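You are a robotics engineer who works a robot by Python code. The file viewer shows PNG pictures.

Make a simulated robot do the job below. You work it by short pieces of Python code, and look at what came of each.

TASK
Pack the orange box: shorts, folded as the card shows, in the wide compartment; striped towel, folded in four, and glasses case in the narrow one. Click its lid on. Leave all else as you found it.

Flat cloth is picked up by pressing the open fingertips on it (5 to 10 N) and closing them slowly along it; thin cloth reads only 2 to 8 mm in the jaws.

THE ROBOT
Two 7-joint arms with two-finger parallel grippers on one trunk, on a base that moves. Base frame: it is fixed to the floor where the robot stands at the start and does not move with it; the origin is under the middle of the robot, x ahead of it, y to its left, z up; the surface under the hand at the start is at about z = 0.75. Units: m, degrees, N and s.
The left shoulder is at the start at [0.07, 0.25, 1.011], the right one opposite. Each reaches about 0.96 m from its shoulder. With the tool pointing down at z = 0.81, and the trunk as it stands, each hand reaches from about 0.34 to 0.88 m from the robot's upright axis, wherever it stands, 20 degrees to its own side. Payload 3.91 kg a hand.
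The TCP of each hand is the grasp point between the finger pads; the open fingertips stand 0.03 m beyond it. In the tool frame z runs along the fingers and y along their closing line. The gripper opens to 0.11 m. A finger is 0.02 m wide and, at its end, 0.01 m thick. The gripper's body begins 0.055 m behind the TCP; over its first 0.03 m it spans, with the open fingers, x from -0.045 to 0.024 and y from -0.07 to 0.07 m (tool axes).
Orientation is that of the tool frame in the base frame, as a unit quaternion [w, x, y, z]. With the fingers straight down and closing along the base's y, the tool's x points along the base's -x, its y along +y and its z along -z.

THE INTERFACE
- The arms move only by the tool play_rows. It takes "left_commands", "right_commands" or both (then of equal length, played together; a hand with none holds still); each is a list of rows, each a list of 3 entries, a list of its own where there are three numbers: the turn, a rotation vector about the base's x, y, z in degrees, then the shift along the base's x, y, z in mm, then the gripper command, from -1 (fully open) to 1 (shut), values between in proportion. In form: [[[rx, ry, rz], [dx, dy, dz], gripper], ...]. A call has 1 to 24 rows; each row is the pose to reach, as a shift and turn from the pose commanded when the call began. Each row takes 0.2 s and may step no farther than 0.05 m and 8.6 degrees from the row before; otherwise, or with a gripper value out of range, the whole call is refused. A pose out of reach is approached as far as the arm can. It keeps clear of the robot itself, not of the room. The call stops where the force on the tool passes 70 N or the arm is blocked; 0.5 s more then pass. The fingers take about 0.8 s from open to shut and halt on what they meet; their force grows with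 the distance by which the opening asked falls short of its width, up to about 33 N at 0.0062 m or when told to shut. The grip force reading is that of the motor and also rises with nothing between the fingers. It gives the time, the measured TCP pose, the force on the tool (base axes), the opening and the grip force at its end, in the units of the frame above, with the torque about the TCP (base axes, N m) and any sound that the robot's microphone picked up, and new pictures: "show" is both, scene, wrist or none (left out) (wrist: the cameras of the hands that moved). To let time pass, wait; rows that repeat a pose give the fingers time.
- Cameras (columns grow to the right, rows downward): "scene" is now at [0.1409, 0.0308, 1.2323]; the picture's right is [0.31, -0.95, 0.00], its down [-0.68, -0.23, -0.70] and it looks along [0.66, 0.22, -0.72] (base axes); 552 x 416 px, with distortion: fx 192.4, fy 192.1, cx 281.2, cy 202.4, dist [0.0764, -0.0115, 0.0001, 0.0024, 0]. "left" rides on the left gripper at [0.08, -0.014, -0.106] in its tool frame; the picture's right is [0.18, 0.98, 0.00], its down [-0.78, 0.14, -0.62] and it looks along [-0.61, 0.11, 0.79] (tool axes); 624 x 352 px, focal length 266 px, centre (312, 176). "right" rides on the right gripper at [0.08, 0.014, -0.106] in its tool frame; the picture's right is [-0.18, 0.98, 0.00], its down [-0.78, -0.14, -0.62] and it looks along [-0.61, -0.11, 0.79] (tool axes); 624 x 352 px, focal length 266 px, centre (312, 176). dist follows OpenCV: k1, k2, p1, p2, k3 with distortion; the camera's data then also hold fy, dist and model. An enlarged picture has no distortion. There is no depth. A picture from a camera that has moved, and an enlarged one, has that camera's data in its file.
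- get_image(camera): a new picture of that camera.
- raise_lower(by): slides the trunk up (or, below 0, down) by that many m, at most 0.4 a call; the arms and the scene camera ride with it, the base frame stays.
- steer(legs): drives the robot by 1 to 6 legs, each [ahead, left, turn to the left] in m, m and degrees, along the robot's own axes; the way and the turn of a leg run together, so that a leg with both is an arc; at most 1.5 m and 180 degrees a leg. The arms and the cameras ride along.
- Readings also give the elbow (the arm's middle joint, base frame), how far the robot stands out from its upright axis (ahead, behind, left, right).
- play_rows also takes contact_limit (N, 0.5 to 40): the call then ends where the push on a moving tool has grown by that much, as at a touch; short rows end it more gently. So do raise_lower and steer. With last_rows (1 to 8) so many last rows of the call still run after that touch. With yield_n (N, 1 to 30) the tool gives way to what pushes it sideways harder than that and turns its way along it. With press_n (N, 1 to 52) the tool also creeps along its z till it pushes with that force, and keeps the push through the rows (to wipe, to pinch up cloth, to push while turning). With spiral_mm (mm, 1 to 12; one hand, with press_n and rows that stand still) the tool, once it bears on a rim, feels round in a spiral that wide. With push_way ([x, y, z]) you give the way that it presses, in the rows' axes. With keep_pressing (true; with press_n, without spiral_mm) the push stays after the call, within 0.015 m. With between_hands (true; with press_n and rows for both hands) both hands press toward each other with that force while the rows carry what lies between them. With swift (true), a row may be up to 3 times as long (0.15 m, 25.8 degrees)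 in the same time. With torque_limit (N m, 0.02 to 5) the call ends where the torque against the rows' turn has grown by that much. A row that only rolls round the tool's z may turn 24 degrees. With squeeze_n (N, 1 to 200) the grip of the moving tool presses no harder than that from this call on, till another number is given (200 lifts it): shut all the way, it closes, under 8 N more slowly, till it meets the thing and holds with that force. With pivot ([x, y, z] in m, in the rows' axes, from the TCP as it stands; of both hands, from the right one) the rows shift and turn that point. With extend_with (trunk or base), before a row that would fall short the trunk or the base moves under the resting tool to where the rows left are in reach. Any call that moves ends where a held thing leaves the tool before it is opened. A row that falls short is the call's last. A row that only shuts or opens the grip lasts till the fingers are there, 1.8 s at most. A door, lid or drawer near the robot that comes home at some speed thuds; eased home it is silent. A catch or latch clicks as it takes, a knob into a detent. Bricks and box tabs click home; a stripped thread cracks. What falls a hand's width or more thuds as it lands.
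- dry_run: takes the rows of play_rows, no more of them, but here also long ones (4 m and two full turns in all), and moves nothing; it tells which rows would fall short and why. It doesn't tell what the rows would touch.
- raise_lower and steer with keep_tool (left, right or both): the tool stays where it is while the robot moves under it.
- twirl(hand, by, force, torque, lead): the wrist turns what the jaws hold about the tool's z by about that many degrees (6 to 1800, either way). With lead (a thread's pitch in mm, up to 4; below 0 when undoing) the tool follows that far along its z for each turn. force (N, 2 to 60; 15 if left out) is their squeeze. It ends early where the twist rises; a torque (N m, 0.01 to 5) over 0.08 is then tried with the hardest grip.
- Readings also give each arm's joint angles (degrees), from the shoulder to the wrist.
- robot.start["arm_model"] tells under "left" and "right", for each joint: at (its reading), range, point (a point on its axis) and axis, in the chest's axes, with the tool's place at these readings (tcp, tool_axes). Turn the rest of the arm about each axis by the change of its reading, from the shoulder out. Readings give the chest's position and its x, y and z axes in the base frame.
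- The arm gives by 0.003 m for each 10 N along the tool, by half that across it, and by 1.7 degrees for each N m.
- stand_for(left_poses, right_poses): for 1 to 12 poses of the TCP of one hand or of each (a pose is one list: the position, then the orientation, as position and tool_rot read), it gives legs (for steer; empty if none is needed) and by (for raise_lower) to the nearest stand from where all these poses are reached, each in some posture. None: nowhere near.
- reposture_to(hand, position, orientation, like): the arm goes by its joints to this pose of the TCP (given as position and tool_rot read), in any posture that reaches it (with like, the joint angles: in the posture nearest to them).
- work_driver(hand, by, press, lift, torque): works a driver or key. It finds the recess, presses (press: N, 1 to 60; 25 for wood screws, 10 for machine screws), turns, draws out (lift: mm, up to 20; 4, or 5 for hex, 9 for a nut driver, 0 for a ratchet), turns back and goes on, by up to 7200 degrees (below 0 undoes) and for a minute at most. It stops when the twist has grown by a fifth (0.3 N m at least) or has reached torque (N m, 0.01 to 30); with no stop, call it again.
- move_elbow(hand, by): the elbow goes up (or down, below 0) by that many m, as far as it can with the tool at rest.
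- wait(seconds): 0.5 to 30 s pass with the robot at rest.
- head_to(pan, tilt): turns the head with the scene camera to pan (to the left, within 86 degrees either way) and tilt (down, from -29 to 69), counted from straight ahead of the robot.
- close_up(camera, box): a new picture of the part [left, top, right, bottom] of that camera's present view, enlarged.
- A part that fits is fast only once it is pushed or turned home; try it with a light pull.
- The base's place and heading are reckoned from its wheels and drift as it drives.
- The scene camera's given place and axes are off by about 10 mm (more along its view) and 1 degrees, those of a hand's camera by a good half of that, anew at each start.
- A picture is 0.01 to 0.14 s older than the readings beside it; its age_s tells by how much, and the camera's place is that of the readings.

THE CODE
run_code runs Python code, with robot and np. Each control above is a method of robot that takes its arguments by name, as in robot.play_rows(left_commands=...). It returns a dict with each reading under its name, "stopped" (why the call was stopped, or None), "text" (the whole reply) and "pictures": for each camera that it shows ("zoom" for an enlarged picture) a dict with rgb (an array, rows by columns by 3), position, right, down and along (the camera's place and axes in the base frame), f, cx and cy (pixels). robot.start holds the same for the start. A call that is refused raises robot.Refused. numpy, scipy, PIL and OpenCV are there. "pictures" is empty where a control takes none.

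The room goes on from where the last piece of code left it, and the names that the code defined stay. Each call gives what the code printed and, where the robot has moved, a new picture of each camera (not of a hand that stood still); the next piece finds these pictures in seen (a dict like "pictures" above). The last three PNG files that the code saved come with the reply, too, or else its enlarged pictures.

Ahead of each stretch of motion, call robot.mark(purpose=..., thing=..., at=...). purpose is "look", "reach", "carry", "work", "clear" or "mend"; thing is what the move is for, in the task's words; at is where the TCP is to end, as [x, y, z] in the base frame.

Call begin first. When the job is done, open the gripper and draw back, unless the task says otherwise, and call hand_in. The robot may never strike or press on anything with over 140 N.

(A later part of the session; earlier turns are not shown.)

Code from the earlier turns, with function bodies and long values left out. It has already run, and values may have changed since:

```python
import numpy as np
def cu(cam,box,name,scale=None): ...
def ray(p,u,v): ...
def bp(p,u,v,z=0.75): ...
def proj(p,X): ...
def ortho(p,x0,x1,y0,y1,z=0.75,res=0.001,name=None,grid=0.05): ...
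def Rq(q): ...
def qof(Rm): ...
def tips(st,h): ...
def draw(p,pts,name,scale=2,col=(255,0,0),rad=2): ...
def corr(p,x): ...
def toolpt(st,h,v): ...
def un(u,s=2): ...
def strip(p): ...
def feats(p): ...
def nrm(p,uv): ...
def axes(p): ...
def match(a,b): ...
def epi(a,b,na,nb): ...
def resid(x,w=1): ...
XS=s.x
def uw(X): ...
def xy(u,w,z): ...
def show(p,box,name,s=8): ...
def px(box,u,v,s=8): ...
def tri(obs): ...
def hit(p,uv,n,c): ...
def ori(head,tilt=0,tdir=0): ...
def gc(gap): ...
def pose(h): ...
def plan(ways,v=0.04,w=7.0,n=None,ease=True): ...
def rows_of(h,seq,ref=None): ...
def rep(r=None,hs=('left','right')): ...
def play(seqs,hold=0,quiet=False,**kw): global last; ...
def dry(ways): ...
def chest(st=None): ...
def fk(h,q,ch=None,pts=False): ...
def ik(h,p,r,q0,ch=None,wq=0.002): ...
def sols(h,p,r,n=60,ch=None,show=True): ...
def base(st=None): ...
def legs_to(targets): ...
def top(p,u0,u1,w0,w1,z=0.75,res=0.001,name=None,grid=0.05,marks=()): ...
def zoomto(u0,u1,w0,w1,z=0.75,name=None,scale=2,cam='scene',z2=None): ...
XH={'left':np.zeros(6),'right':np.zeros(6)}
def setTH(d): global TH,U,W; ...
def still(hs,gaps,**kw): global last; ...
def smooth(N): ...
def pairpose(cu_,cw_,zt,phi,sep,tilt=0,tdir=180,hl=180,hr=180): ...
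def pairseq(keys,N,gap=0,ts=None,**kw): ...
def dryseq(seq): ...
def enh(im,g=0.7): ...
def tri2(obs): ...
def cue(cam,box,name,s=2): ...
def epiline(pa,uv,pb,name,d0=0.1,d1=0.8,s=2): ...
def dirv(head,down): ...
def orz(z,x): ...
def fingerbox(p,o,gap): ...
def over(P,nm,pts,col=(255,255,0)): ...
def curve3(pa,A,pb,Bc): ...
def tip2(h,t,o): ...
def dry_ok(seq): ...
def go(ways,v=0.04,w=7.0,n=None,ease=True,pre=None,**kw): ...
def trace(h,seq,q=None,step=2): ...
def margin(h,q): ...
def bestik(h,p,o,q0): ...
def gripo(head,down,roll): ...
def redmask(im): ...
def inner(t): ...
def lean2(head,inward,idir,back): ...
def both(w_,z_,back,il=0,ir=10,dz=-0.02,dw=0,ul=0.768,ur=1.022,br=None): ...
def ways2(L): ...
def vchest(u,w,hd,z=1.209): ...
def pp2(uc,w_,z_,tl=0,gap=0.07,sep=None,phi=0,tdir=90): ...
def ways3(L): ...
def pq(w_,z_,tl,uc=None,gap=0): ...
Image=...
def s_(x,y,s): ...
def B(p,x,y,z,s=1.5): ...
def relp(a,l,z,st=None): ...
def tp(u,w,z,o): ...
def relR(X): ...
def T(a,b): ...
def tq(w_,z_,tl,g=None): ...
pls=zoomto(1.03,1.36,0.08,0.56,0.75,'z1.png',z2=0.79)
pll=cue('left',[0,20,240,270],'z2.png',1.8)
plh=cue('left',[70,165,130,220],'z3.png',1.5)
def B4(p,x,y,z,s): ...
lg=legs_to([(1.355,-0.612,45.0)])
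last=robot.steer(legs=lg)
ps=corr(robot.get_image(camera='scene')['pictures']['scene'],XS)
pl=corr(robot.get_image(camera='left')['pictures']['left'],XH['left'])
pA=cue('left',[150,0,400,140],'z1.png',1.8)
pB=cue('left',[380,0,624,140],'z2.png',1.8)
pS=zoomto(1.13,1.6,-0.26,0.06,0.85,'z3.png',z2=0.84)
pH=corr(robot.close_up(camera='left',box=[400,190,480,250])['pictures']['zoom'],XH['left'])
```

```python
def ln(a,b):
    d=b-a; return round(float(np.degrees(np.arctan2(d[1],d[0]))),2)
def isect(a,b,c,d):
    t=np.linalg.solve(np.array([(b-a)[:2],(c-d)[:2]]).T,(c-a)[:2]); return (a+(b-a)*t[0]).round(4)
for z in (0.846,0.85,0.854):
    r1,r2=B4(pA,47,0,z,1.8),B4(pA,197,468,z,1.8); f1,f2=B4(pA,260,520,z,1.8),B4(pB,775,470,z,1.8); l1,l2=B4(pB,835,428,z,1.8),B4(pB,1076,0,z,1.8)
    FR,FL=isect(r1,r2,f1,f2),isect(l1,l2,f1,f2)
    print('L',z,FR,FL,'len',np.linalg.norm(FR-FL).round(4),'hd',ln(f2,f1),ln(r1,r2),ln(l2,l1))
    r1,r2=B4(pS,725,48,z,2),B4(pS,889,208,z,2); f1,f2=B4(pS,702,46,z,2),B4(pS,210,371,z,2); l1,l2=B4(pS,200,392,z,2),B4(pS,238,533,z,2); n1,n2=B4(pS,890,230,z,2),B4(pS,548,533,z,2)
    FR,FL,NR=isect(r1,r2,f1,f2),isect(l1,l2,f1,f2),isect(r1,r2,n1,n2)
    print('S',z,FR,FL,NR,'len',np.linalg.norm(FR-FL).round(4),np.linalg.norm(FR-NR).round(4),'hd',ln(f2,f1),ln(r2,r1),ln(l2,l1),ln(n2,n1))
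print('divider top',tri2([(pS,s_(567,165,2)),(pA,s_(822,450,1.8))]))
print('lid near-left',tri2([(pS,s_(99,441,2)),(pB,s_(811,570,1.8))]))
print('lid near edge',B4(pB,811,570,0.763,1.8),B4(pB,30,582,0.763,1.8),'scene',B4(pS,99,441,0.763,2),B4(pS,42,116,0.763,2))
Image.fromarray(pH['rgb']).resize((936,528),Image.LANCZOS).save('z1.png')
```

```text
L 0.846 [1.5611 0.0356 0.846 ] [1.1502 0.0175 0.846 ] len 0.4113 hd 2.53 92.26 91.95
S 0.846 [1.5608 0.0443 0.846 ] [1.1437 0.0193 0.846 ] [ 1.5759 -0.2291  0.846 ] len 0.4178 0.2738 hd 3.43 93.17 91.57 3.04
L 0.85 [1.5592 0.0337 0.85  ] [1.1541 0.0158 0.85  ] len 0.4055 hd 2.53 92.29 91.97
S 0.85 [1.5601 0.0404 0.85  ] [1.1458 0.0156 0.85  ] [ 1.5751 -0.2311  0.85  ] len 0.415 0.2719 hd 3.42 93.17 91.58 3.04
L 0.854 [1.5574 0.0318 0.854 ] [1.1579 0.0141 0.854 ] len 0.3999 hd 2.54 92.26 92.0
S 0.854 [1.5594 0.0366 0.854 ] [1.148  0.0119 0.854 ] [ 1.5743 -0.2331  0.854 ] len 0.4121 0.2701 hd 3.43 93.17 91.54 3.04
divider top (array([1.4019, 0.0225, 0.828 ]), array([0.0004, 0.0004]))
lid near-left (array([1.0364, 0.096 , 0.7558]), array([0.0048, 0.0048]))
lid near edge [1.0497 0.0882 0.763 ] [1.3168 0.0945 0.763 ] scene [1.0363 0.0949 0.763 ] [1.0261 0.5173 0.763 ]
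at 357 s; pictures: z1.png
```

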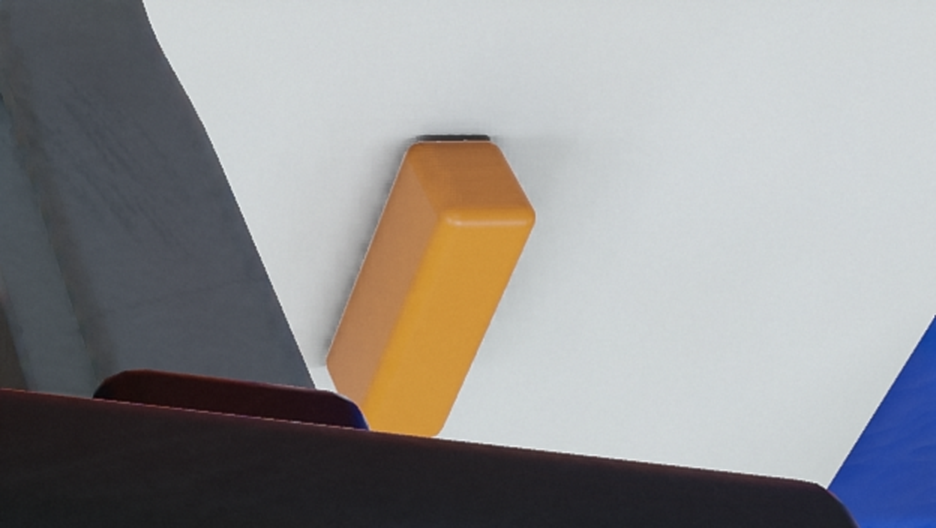

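```python
oH=ori(271.4)
wh={'left':[(tp(1.27,0.19,0.93,ori(268)),ori(268),0.055),(tp(1.175,0.295,0.845,oH),oH,0.05)]}
s=plan(wh['left'] and {'left':wh['left']+[(tp(1.171,0.307,0.767,oH),oH,0.05)]},0.03,5); print(dry_ok(s)); trace('left',s['left'],step=4)
go(wh,0.033,5)
pl=corr(robot.get_image(camera='left')['pictures']['left'],XH['left'])
top(pl,1.0,1.35,0.18,0.55,0.763,0.0005,'z1.png')
pH2=cue('left',[240,20,400,200],'z2.png',1.8)
```

```text
True
    0 [ 82.  72. -79. 119.  89. -94.  81.] 0.0 [ 1.05 -0.03  1.19]
    4 [ 79.  79. -80. 107.  88. -90.  65.] 0.0 [ 1.01 -0.05  1.2 ]
    8 [ 76.  81. -82.  92.  88. -85.  51.] 0.0 [ 1.   -0.06  1.19]
    12 [ 73.  78. -84.  70.  91. -79.  35.] 0.0 [ 1.01 -0.05  1.18]
    16 [ 65.  69. -85.  49.  96. -70.  23.] 0.0 [ 1.06 -0.03  1.14]
    18 [ 62.  66. -85.  43.  98. -68.  20.] 0.0 [ 1.08 -0.02  1.13]
t 361.1 stopped None base [1.4758, -0.199, 62.9] chest z 1.2093
  left uwz [1.1754 0.2947 0.8747] xhead 271.4 z [-0.  0. -1.] F [0.3 0.3 0.3] gap 0.0511 gf 0.0 q [68.2, 73.9, -83.3, 57.6, 92.4, -74.6, 27.9] elb [ 1.03 -0.04  1.16]
  > left joints allow a turn about the tool's z of: [200.0, -140.0]
at 361 s; pictures: scene, left, z1.png, z2.png
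```

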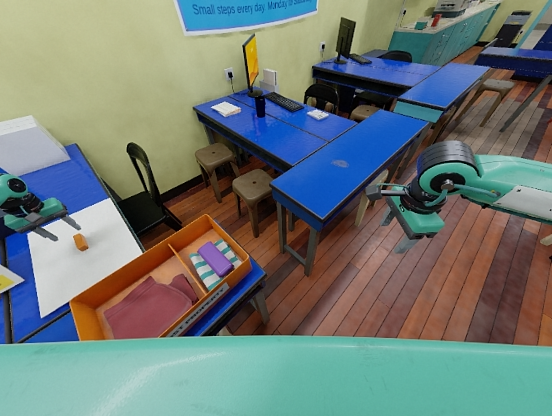

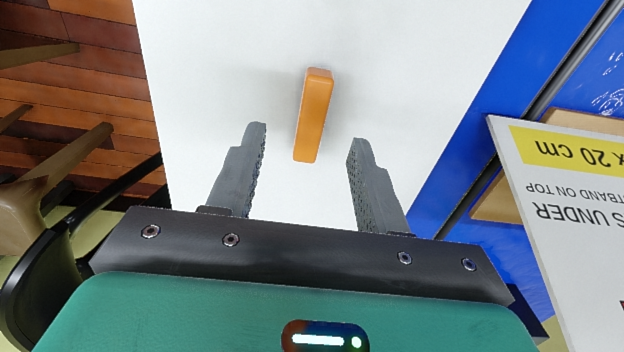

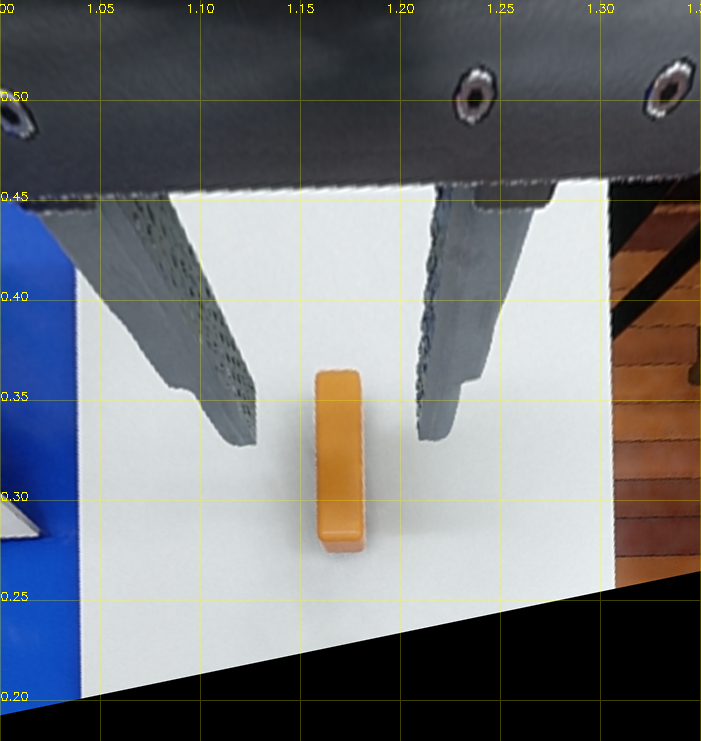

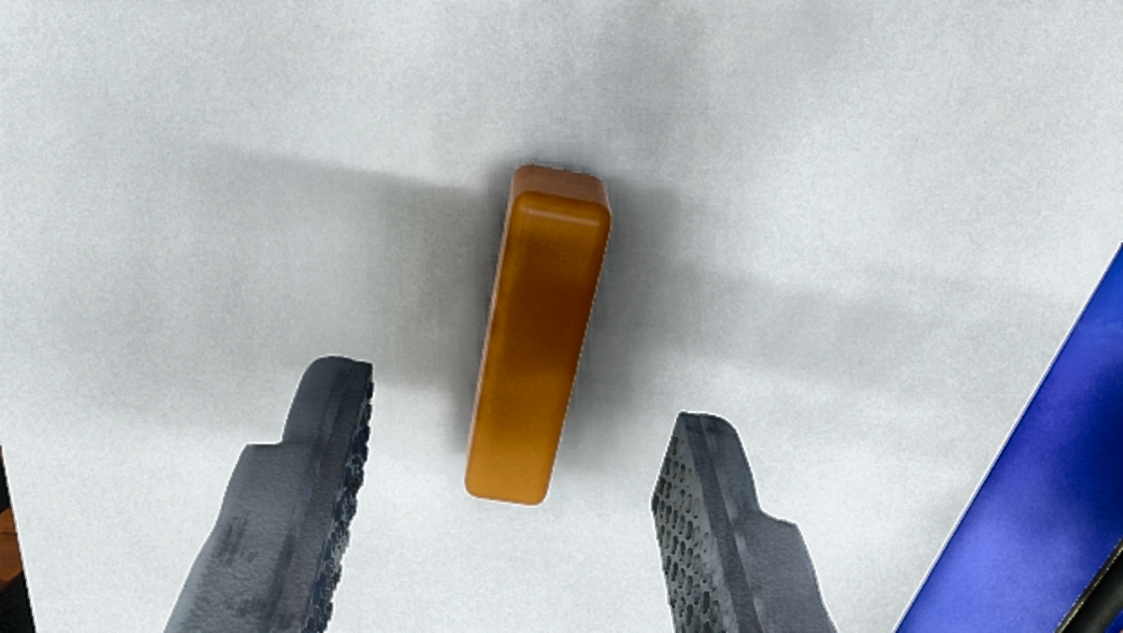

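```python
print('base near mid',tri2([(pH,s_(453,135,1.5)),(pH2,s_(557,167,1.8))]))
print('top near +u',tri2([(pH,s_(443,212,1.5)),(pH2,s_(513,196,1.8))]))
print('top near -u',tri2([(pH,s_(535,212,1.5)),(pH2,s_(610,208,1.8))]))
for z in (0.78,0.785,0.79):
    c=[B4(pH2,512,200,z,1.8),B4(pH2,611,210,z,1.8),B4(pH2,463,496,z,1.8),B4(pH2,545,506,z,1.8)]
    print(z,c,np.mean(c,0).round(4))
for z in (0.756,0.76,0.764):
    a,b=B4(pl,132.5,0,z,1),B4(pl,171.5,205,z,1); c,d=B4(pl,531,0,z,1),B4(pl,404,216,z,1)
    print(z,a,b,c,d,ln(a,b),ln(c,d),B4(pH2,557,167,z,1.8))
pS2=zoomto(1.1,1.25,0.24,0.38,0.76,'z1.png',z2=0.9)
```

```text
base near mid (array([1.1704, 0.2766, 0.7477]), array([0.0018, 0.0018]))
top near +u (array([1.1805, 0.2783, 0.7705]), array([0.0017, 0.0017]))
top near -u (array([1.1597, 0.2771, 0.7707]), array([0.0008, 0.0008]))
0.78 [array([1.1822, 0.2774, 0.78  ]), array([1.1613, 0.2752, 0.78  ]), array([1.1805, 0.3541, 0.78  ]), array([1.159 , 0.3529, 0.78  ])] [1.1708 0.3149 0.78  ]
0.785 [array([1.1824, 0.2758, 0.785 ]), array([1.1621, 0.2737, 0.785 ]), array([1.1807, 0.3506, 0.785 ]), array([1.1598, 0.3495, 0.785 ])] [1.1712 0.3124 0.785 ]
0.79 [array([1.1826, 0.2742, 0.79  ]), array([1.1628, 0.2721, 0.79  ]), array([1.181 , 0.3471, 0.79  ]), array([1.1606, 0.346 , 0.79  ])] [1.1718 0.3098 0.79  ]
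0.756 [1.3105 0.2574 0.756 ] [1.307  0.4612 0.756 ] [1.0357 0.2008 0.756 ] [1.0333 0.4241 0.756 ] 90.98 90.62 [1.1724 0.2755 0.756 ]
0.76 [1.3083 0.2566 0.76  ] [1.305  0.4568 0.76  ] [1.0385 0.201  0.76  ] [1.0361 0.4204 0.76  ] 90.94 90.63 [1.1728 0.2744 0.76  ]
0.764 [1.3062 0.2559 0.764 ] [1.3029 0.4524 0.764 ] [1.0413 0.2013 0.764 ] [1.0389 0.4166 0.764 ] 90.96 90.64 [1.1731 0.2733 0.764 ]
at 361 s; pictures: z1.png
```

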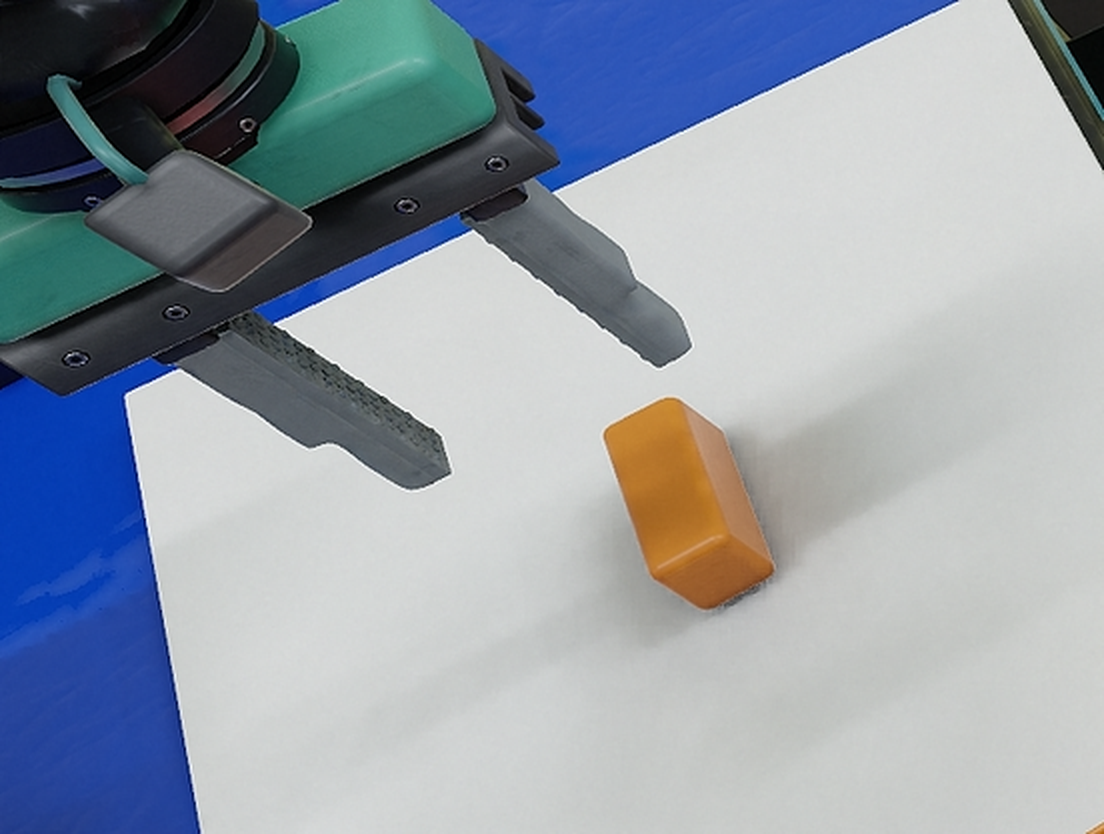

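```python
oH=ori(270.8)
robot.mark(purpose='reach',thing='lid',at=[float(x) for x in tp(1.171,0.3145,0.762,oH)])
go({'left':[(tp(1.171,0.3135,0.80,oH),oH,0.045),(tp(1.171,0.3145,0.772,oH),oH,0.042)]},0.018,3)
go({'left':[(tp(1.171,0.3145,0.754,oH),oH,0.042)]},0.003,3,contact_limit=2.5)
```

```text
t 363.1 stopped None base [1.4758, -0.199, 62.9] chest z 1.2086
  left uwz [1.1706 0.3146 0.802 ] xhead 270.8 z [ 0. -0. -1.] F [ 0.6 -0.2  0.1] gap 0.0411 gf 0.1 q [63.3, 65.7, -85.7, 42.4, 98.2, -68.3, 19.0] elb [ 1.08 -0.02  1.13]
  > left joints allow a turn about the tool's z of: [190.0, -150.0]
t 364.8 stopped stopped in row 6 (left hand): the force on the tool changed by as much as was asked; the commanded pose now lies on the row's line, as far along as the tool got base [1.4758, -0.199, 62.9] chest z 1.2086
  left uwz [1.1709 0.3144 0.7922] xhead 270.8 z [ 0. -0. -1.] F [-0.2  0.8  0.9] gap 0.0411 gf 0.1 q [62.2, 64.8, -85.3, 41.1, 98.4, -67.6, 18.5] elb [ 1.08 -0.02  1.12]
  > left joints allow a turn about the tool's z of: [190.0, -150.0]
  > stopped in row 6 (left hand): the force on the tool changed by as much as was asked; the commanded pose now lies on the row's line, as far along as the tool got
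at 365 s; pictures: scene, left
```

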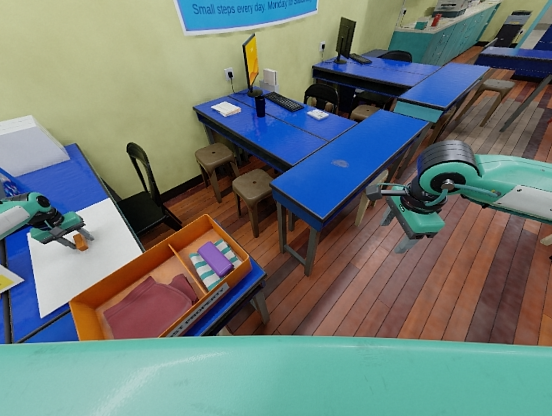

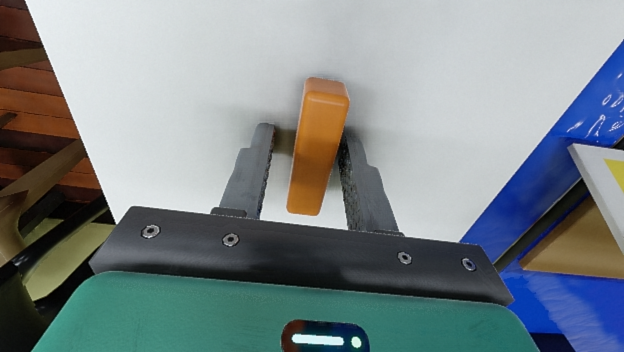

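```python
still(('left',),[0.03,0.02,0.005,0.0,0.0])
pl=corr(robot.get_image(camera='left')['pictures']['left'],XH['left'])
pH3=cue('left',[250,60,390,220],'z1.png',1.8)
top(pl,1.0,1.35,0.20,0.45,0.762,0.0004,'z2.png')
```

```text
t 366.2 stopped None base [1.4758, -0.199, 62.9] chest z 1.2086
  left uwz [1.1716 0.3149 0.7926] xhead 270.8 z [ 0. -0. -1.] F [-0.6  0.8  2. ] gap 0.0218 gf 32.7 q [62.2, 64.5, -85.2, 40.6, 98.4, -67.8, 18.3] elb [ 1.09 -0.02  1.12]
  > left joints allow a turn about the tool's z of: [190.0, -150.0]
at 366 s; pictures: scene, left, z1.png, z2.png
```

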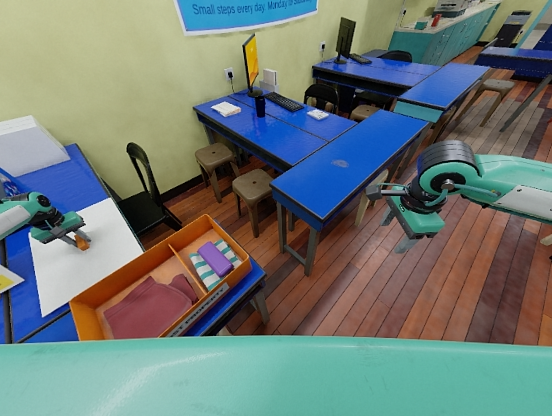

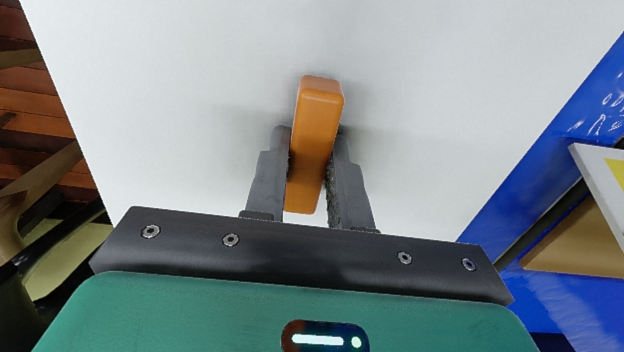

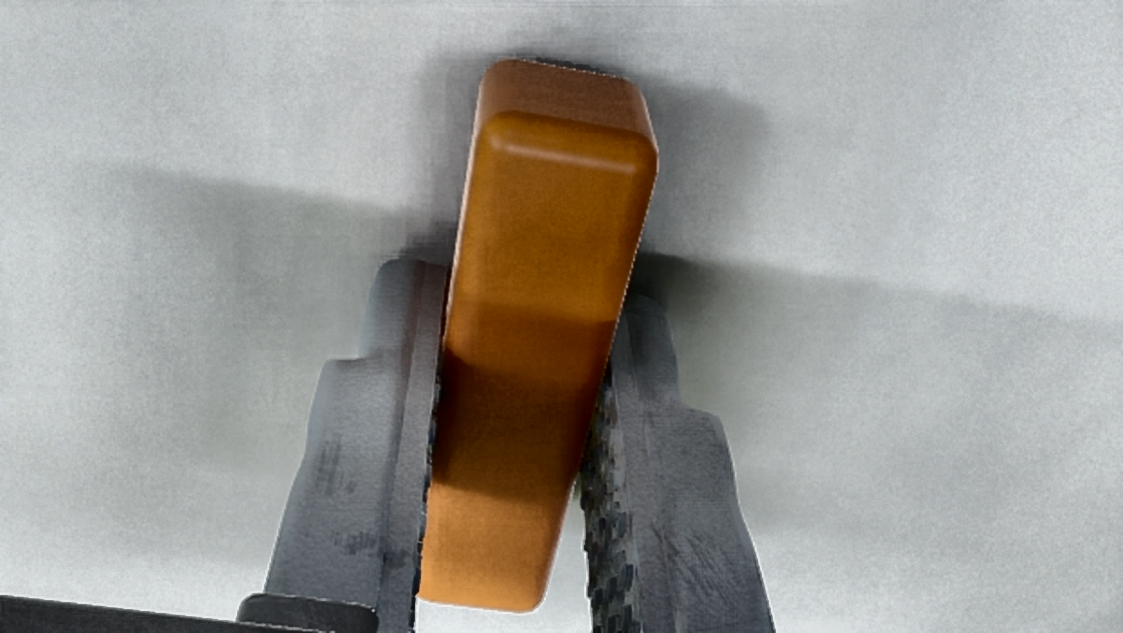

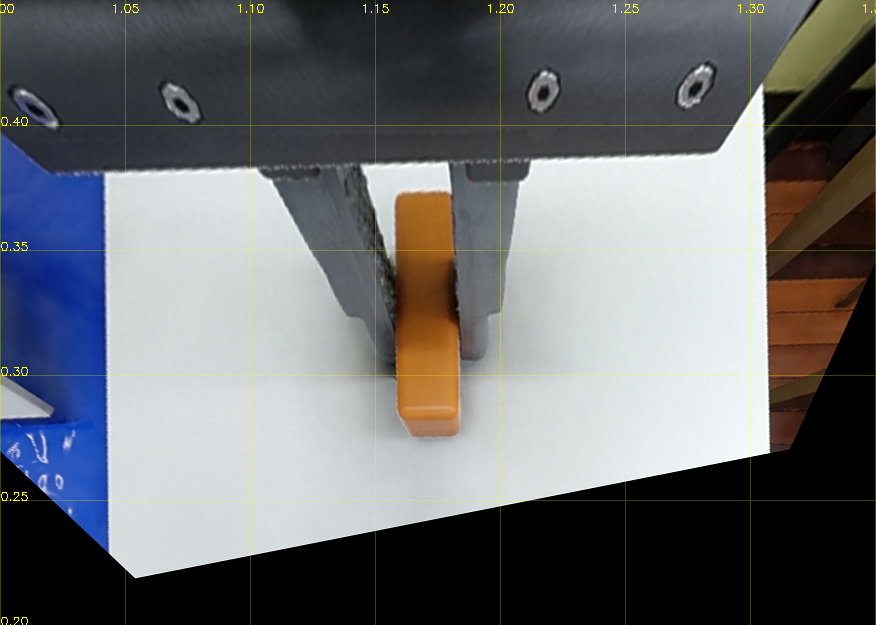

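```python
BC=np.array([1.360,-0.106]); BH=2.6
oB=ori(180+BH)
robot.mark(purpose='carry',thing='lid',at=[float(x) for x in tp(BC[0],BC[1],0.856,oB)])
wl={'left':[(tp(1.178,0.313,0.81,oH),oH,None),(tp(1.195,0.295,0.895,oH),oH,None),(tp(1.245,0.17,0.93,ori(255)),ori(255),None),(tp(1.32,-0.02,0.93,ori(208)),ori(208),None),(tp(1.356,-0.098,0.905,ori(184)),ori(184),None),(tp(BC[0],BC[1],0.88,oB),oB,None)]}
s=plan(wl,0.024,4.5); print(dry_ok(s),len(s['left'])); trace('left',s['left'],step=5)
go(wl,0.024,4.5,hold=1)
pS3=zoomto(1.13,1.6,-0.27,0.06,0.85,'z1.png',z2=0.88)
pl2=corr(robot.get_image(camera='left')['pictures']['left'],XH['left'])
im=Image.fromarray(pl2['rgb']); im.resize((im.width*2,im.height*2),Image.LANCZOS).save('z2.png')
```

```text
True 30
    0 [ 63.  65. -85.  41.  98. -69.  19.] 0.0 [ 1.09 -0.02  1.13]
    5 [ 74.  74. -84.  59.  91. -80.  29.] 0.0 [ 1.04 -0.03  1.18]
    10 [ 76.  84. -84.  88.  89. -83.  35.] 0.0 [ 0.98 -0.07  1.2 ]
    15 [ 75.  88. -84. 108.  87. -82.  31.] 0.0 [ 0.96 -0.09  1.2 ]
    20 [ 75.  89. -85. 123.  84. -82.  23.] 0.0 [ 0.96 -0.09  1.2 ]
    25 [ 74.  84. -86. 134.  80. -82.  16.] 0.0 [ 0.98 -0.07  1.19]
    29 [ 70.  80. -90. 135.  73. -79.  14.] 0.0 [ 1.   -0.06  1.18]
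t 374.1 stopped None base [1.4758, -0.199, 62.9] chest z 1.2095
  left uwz [ 1.3594 -0.1067  0.9104] xhead 182.2 z [ 0. -0. -1.] F [ 0.3  0.4 -2.5] gap 0.0218 gf 33.2 q [67.3, 80.1, -87.3, 136.1, 72.9, -79.0, 13.3] elb [ 1.   -0.06  1.18]
  > left joints allow a turn about the tool's z of: [180.0, -160.0]
at 374 s; pictures: scene, left, z1.png, z2.png
```

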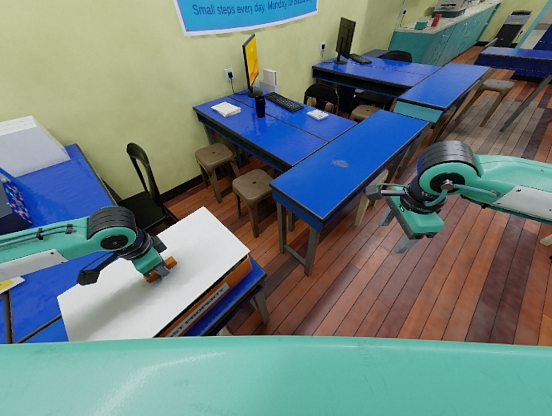

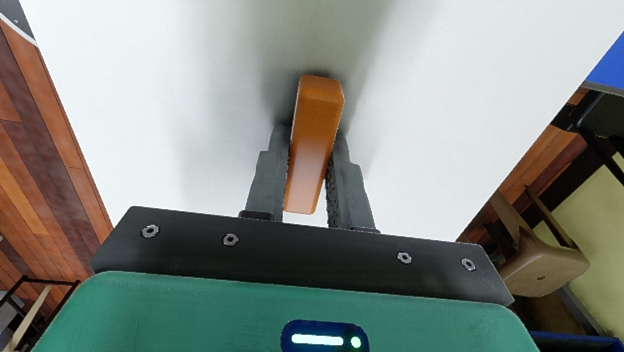

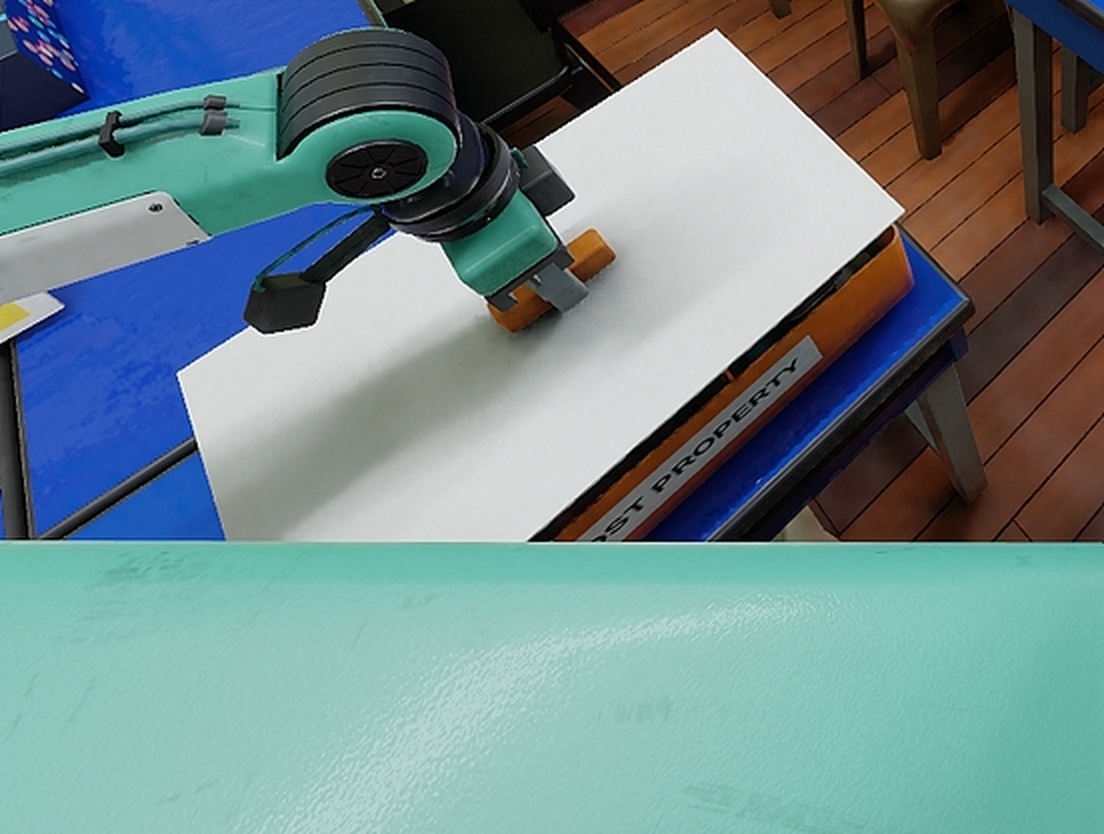

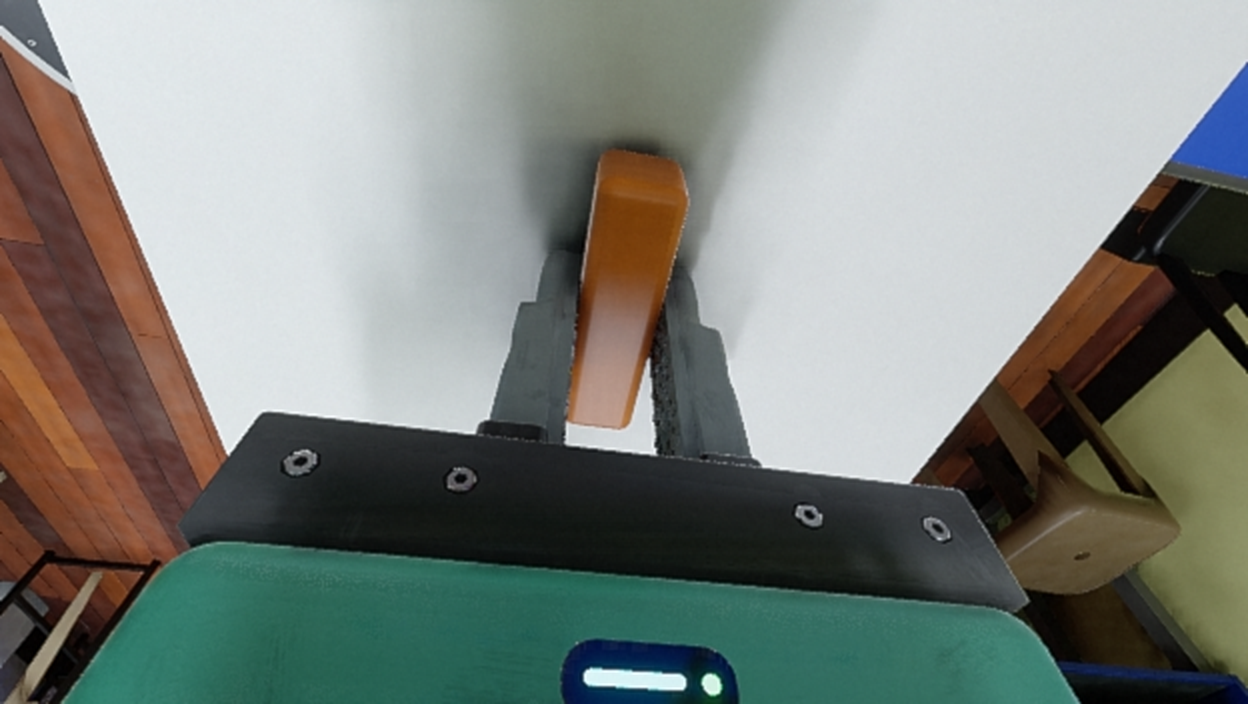

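```python
for z in (0.877,0.88,0.883):
    FR,NR,FL=B4(pS3,716,29,z,2),B4(pS3,905,212,z,2),B4(pS3,177,375,z,2); n2=B4(pS3,527,540,z,2); l2=B4(pS3,224,540,z,2)
    print('lid',z,FR,FL,NR,'len',np.linalg.norm(FR-FL).round(4),np.linalg.norm(FR-NR).round(4),'hd',ln(FL,FR),ln(NR,FR),ln(l2,FL),ln(n2,NR),'c',((NR+FL)/2).round(4))
for z in (0.847,0.85,0.853):
    r1,r2=B4(pS,725,48,z,2),B4(pS,889,208,z,2); f1,f2=B4(pS,702,46,z,2),B4(pS,210,371,z,2); l1,l2=B4(pS,200,392,z,2),B4(pS,238,533,z,2); n1,n2=B4(pS,890,230,z,2),B4(pS,548,533,z,2)
    FR,FL,NR=isect(r1,r2,f1,f2),isect(l1,l2,f1,f2),isect(r1,r2,n1,n2)
    print('box',z,FR,FL,NR,'len',np.linalg.norm(FR-FL).round(4),np.linalg.norm(FR-NR).round(4),'hd',ln(f2,f1),ln(r2,r1),ln(l2,l1),ln(n2,n1),'c',((NR+FL)/2).round(4))
print(uw(pS['position']),uw(pS3['position']))
pc1=zoomto(1.52,1.60,-0.26,-0.20,0.83,'z1.png',z2=0.885)
pc2=zoomto(1.33,1.44,-0.26,-0.22,0.83,'z2.png',z2=0.885)
```

```text
lid 0.877 [1.5662 0.0507 0.877 ] [1.1402 0.0231 0.877 ] [ 1.5802 -0.2287  0.877 ] len 0.4269 0.2798 hd 3.71 92.87 93.0 3.08 c [ 1.3602 -0.1028  0.877 ]
lid 0.88 [1.5656 0.0476 0.88  ] [1.1419 0.0202 0.88  ] [ 1.5796 -0.2303  0.88  ] len 0.4246 0.2783 hd 3.7 92.88 93.01 3.08 c [ 1.3607 -0.105   0.88  ]
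lid 0.883 [1.5651 0.0446 0.883 ] [1.1436 0.0172 0.883 ] [ 1.5789 -0.2318  0.883 ] len 0.4224 0.2767 hd 3.72 92.86 92.99 3.1 c [ 1.3612 -0.1073  0.883 ]
box 0.847 [1.5606 0.0433 0.847 ] [1.1442 0.0183 0.847 ] [ 1.5757 -0.2296  0.847 ] len 0.4171 0.2733 hd 3.43 93.18 91.62 3.03 c [ 1.36   -0.1056  0.847 ]
box 0.85 [1.5601 0.0404 0.85  ] [1.1458 0.0156 0.85  ] [ 1.5751 -0.2311  0.85  ] len 0.415 0.2719 hd 3.42 93.17 91.58 3.04 c [ 1.3604 -0.1078  0.85  ]
box 0.853 [1.5596 0.0375 0.853 ] [1.1474 0.0128 0.853 ] [ 1.5745 -0.2326  0.853 ] len 0.4129 0.2705 hd 3.42 93.16 91.59 3.04 c [ 1.3609 -0.1099  0.853 ]
[ 1.4578 -0.5241  1.4358] [ 1.4575 -0.5244  1.4357]
at 374 s; pictures: z1.png, z2.png
```

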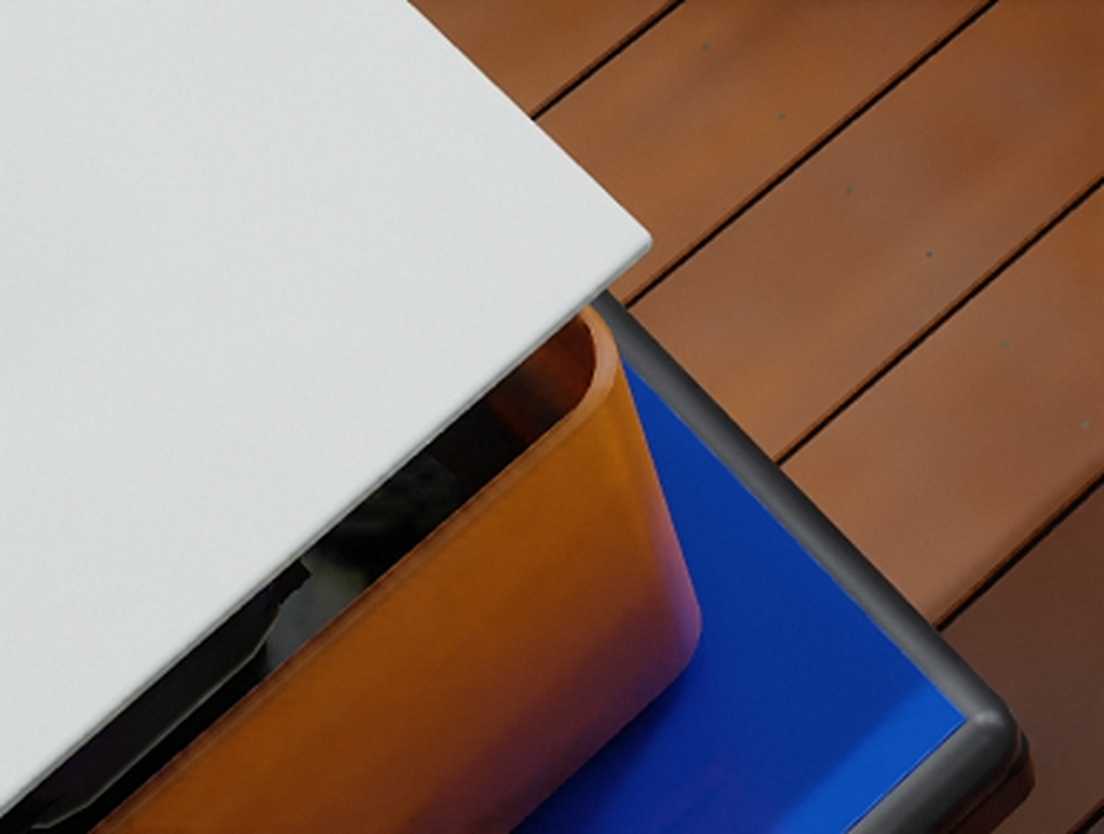

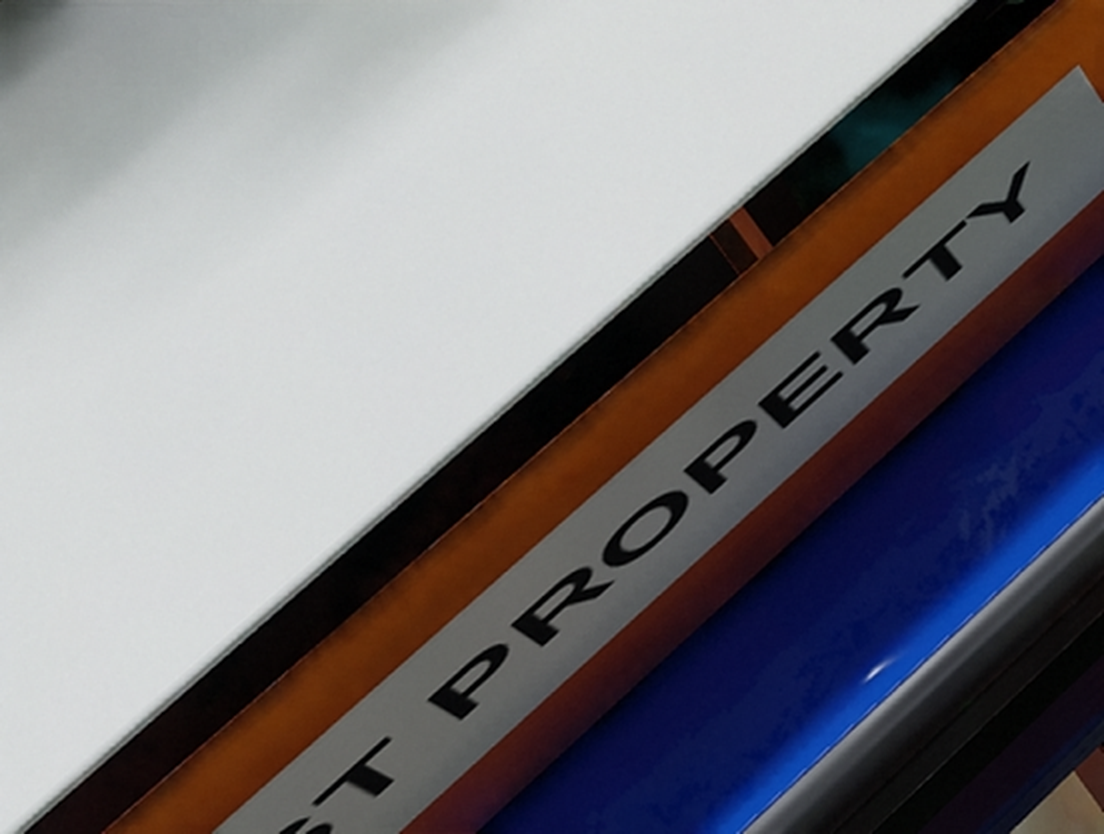

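```python
robot.mark(purpose='work',thing='lid',at=[float(x) for x in tp(BC[0],BC[1],0.853,oB)])
P,O=pose('left')
go({'left':[(P+xy(0,-0.001,-0.010),O,None),(P+xy(0,-0.001,-0.034),O,None)]},0.003,3,contact_limit=6)
print(last['left_ft_torque'])
pS4=zoomto(1.13,1.6,-0.27,0.06,0.85,'z1.png',z2=0.88)
pc1=zoomto(1.52,1.60,-0.26,-0.20,0.83,'z2.png',z2=0.885)
```

```text
t 376.8 stopped stopped in row 11 (left hand): the force on the tool changed by as much as was asked; the commanded pose now lies on the row's line, as far along as the tool got base [1.4758, -0.199, 62.9] chest z 1.2094
  left uwz [ 1.3594 -0.1081  0.8857] xhead 182.2 z [ 0.   -0.01 -1.  ] F [ 0.4 -0.  -1.3] gap 0.0218 gf 33.1 q [64.4, 78.9, -88.7, 134.6, 69.8, -76.7, 13.8] elb [ 1.   -0.06  1.17]
  > left joints allow a turn about the tool's z of: [180.0, -160.0]
  > stopped in row 11 (left hand): the force on the tool changed by as much as was asked; the commanded pose now lies on the row's line, as far along as the tool got
[-0.14, 0.15, -0.02]
at 377 s; pictures: scene, left, z1.png, z2.png
```

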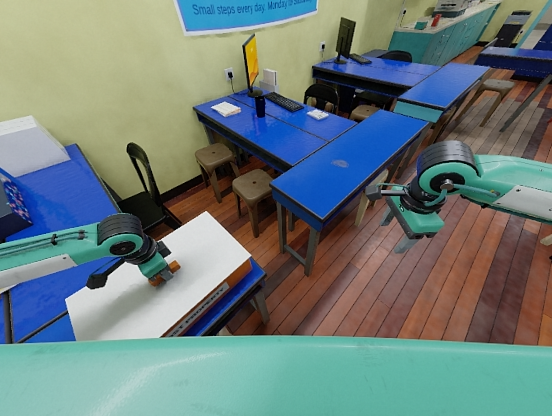

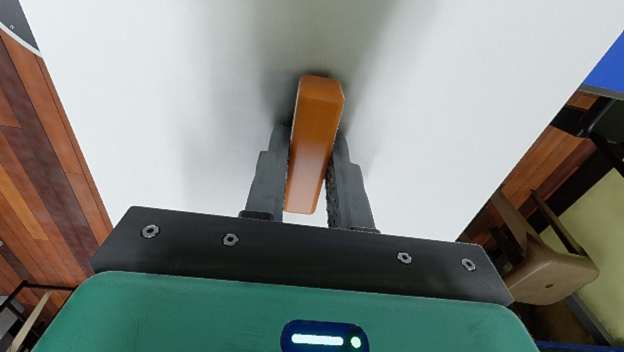

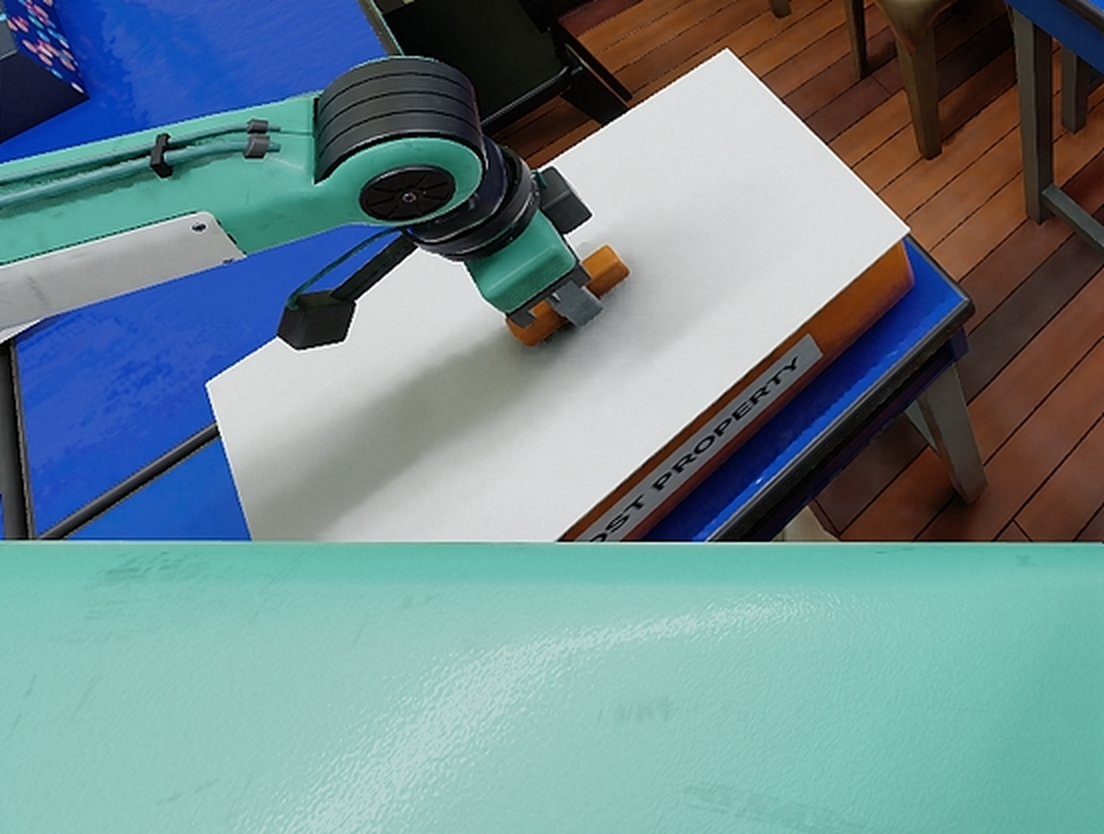

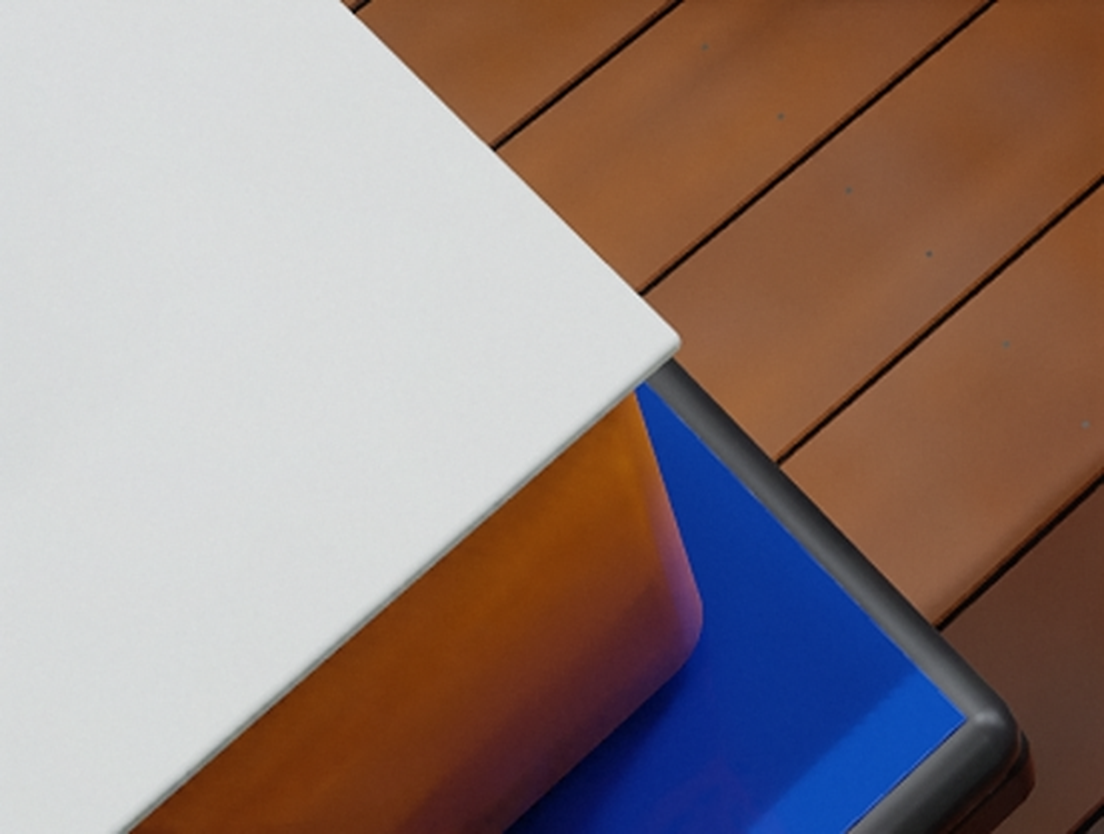

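```python
still(('left',),[0.0]*8,press_n=25)
print(last['text'])
```

```text
t 378.6 stopped None base [1.4757, -0.199, 62.9] chest z 1.2094
  left uwz [ 1.3593 -0.1086  0.8845] xhead 182.2 z [-0.   -0.01 -1.  ] F [-5.5 -1.  21.4] gap 0.0218 gf 32.5 q [64.1, 78.6, -88.6, 134.2, 69.7, -76.6, 13.7] elb [ 1.   -0.05  1.17]
  > left joints allow a turn about the tool's z of: [180.0, -160.0]
  > heard: snap
time_s: 378.6
left_position: [1.3347, 0.2796, 0.8845]
left_tool_rot: [0.0, -0.162, 0.987, -0.004]
left_ft_force: [-5.0, -2.5, 21.4]
left_mean force: [-3.56, -1.51, 18.49]
left_ft_torque: [-0.41, 0.2, 0.0]
left_finger_gap: 0.0218
left_finger_force: 32.5
left_joint angles: [64.1, 78.6, -88.6, 134.2, 69.7, -76.6, 13.7]
left_elbow: [0.9781, 0.2313, 1.1672]
right_position: [1.9093, 0.0271, 1.0291]
right_tool_rot: [0.0, 0.201, 0.98, 0.001]
right_ft_force: [0.1, -0.4, -0.2]
right_mean force: [0.11, -0.23, -0.17]
right_ft_torque: [0.04, 0.02, -0.03]
right_finger_gap: 0.0688
right_finger_force: 0.0
right_joint angles: [81.5, 68.1, -78.5, 135.1, -89.9, 94.8, -27.2]
right_elbow: [2.1278, -0.271, 1.1891]
left joints allow a turn about the tool's z of: [180.0, -160.0]
trunk travel left (down, up): [-0.645, 0.295]
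robot x, y, heading: [1.4757, -0.199, 62.9]
stands out: [0.46, 0.29, 0.71, 0.68]
chest position: [1.4749, -0.2003, 1.2094]
chest axes: [[0.4558, 0.8901, -0.0009], [-0.8901, 0.4558, 0.0005], [0.0008, 0.0006, 1.0]]
head pan, tilt: [0.0, 48.1]
heard: snap
at 379 s; pictures: scene
```

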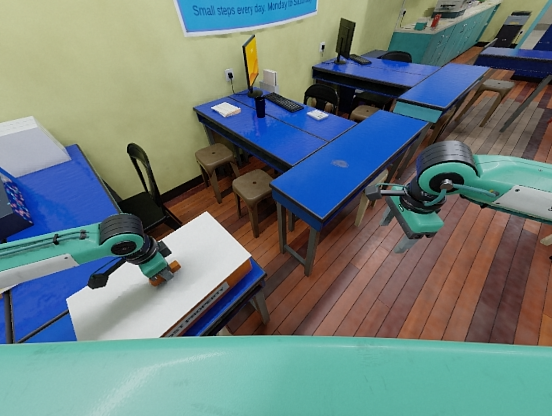

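```python
last=robot.wait(seconds=0.5); rep(hs=('left',)); print(last['left_ft_torque'])
pS5=zoomto(1.13,1.6,-0.27,0.06,0.85,'z1.png',z2=0.88)
pc1=zoomto(1.52,1.60,-0.26,-0.20,0.83,'z2.png',z2=0.885)
```

```text
t 379.1 stopped None base [1.4758, -0.199, 62.9] chest z 1.2095
  left uwz [ 1.3594 -0.1085  0.8845] xhead 182.2 z [-0.   -0.01 -1.  ] F [-5.5 -1.2 20.7] gap 0.0218 gf 32.9 q [64.1, 78.6, -88.6, 134.2, 69.6, -76.6, 13.7] elb [ 1.   -0.05  1.17]
[-0.12, 0.03, 0.02]
at 379 s; pictures: scene, z1.png, z2.png
```

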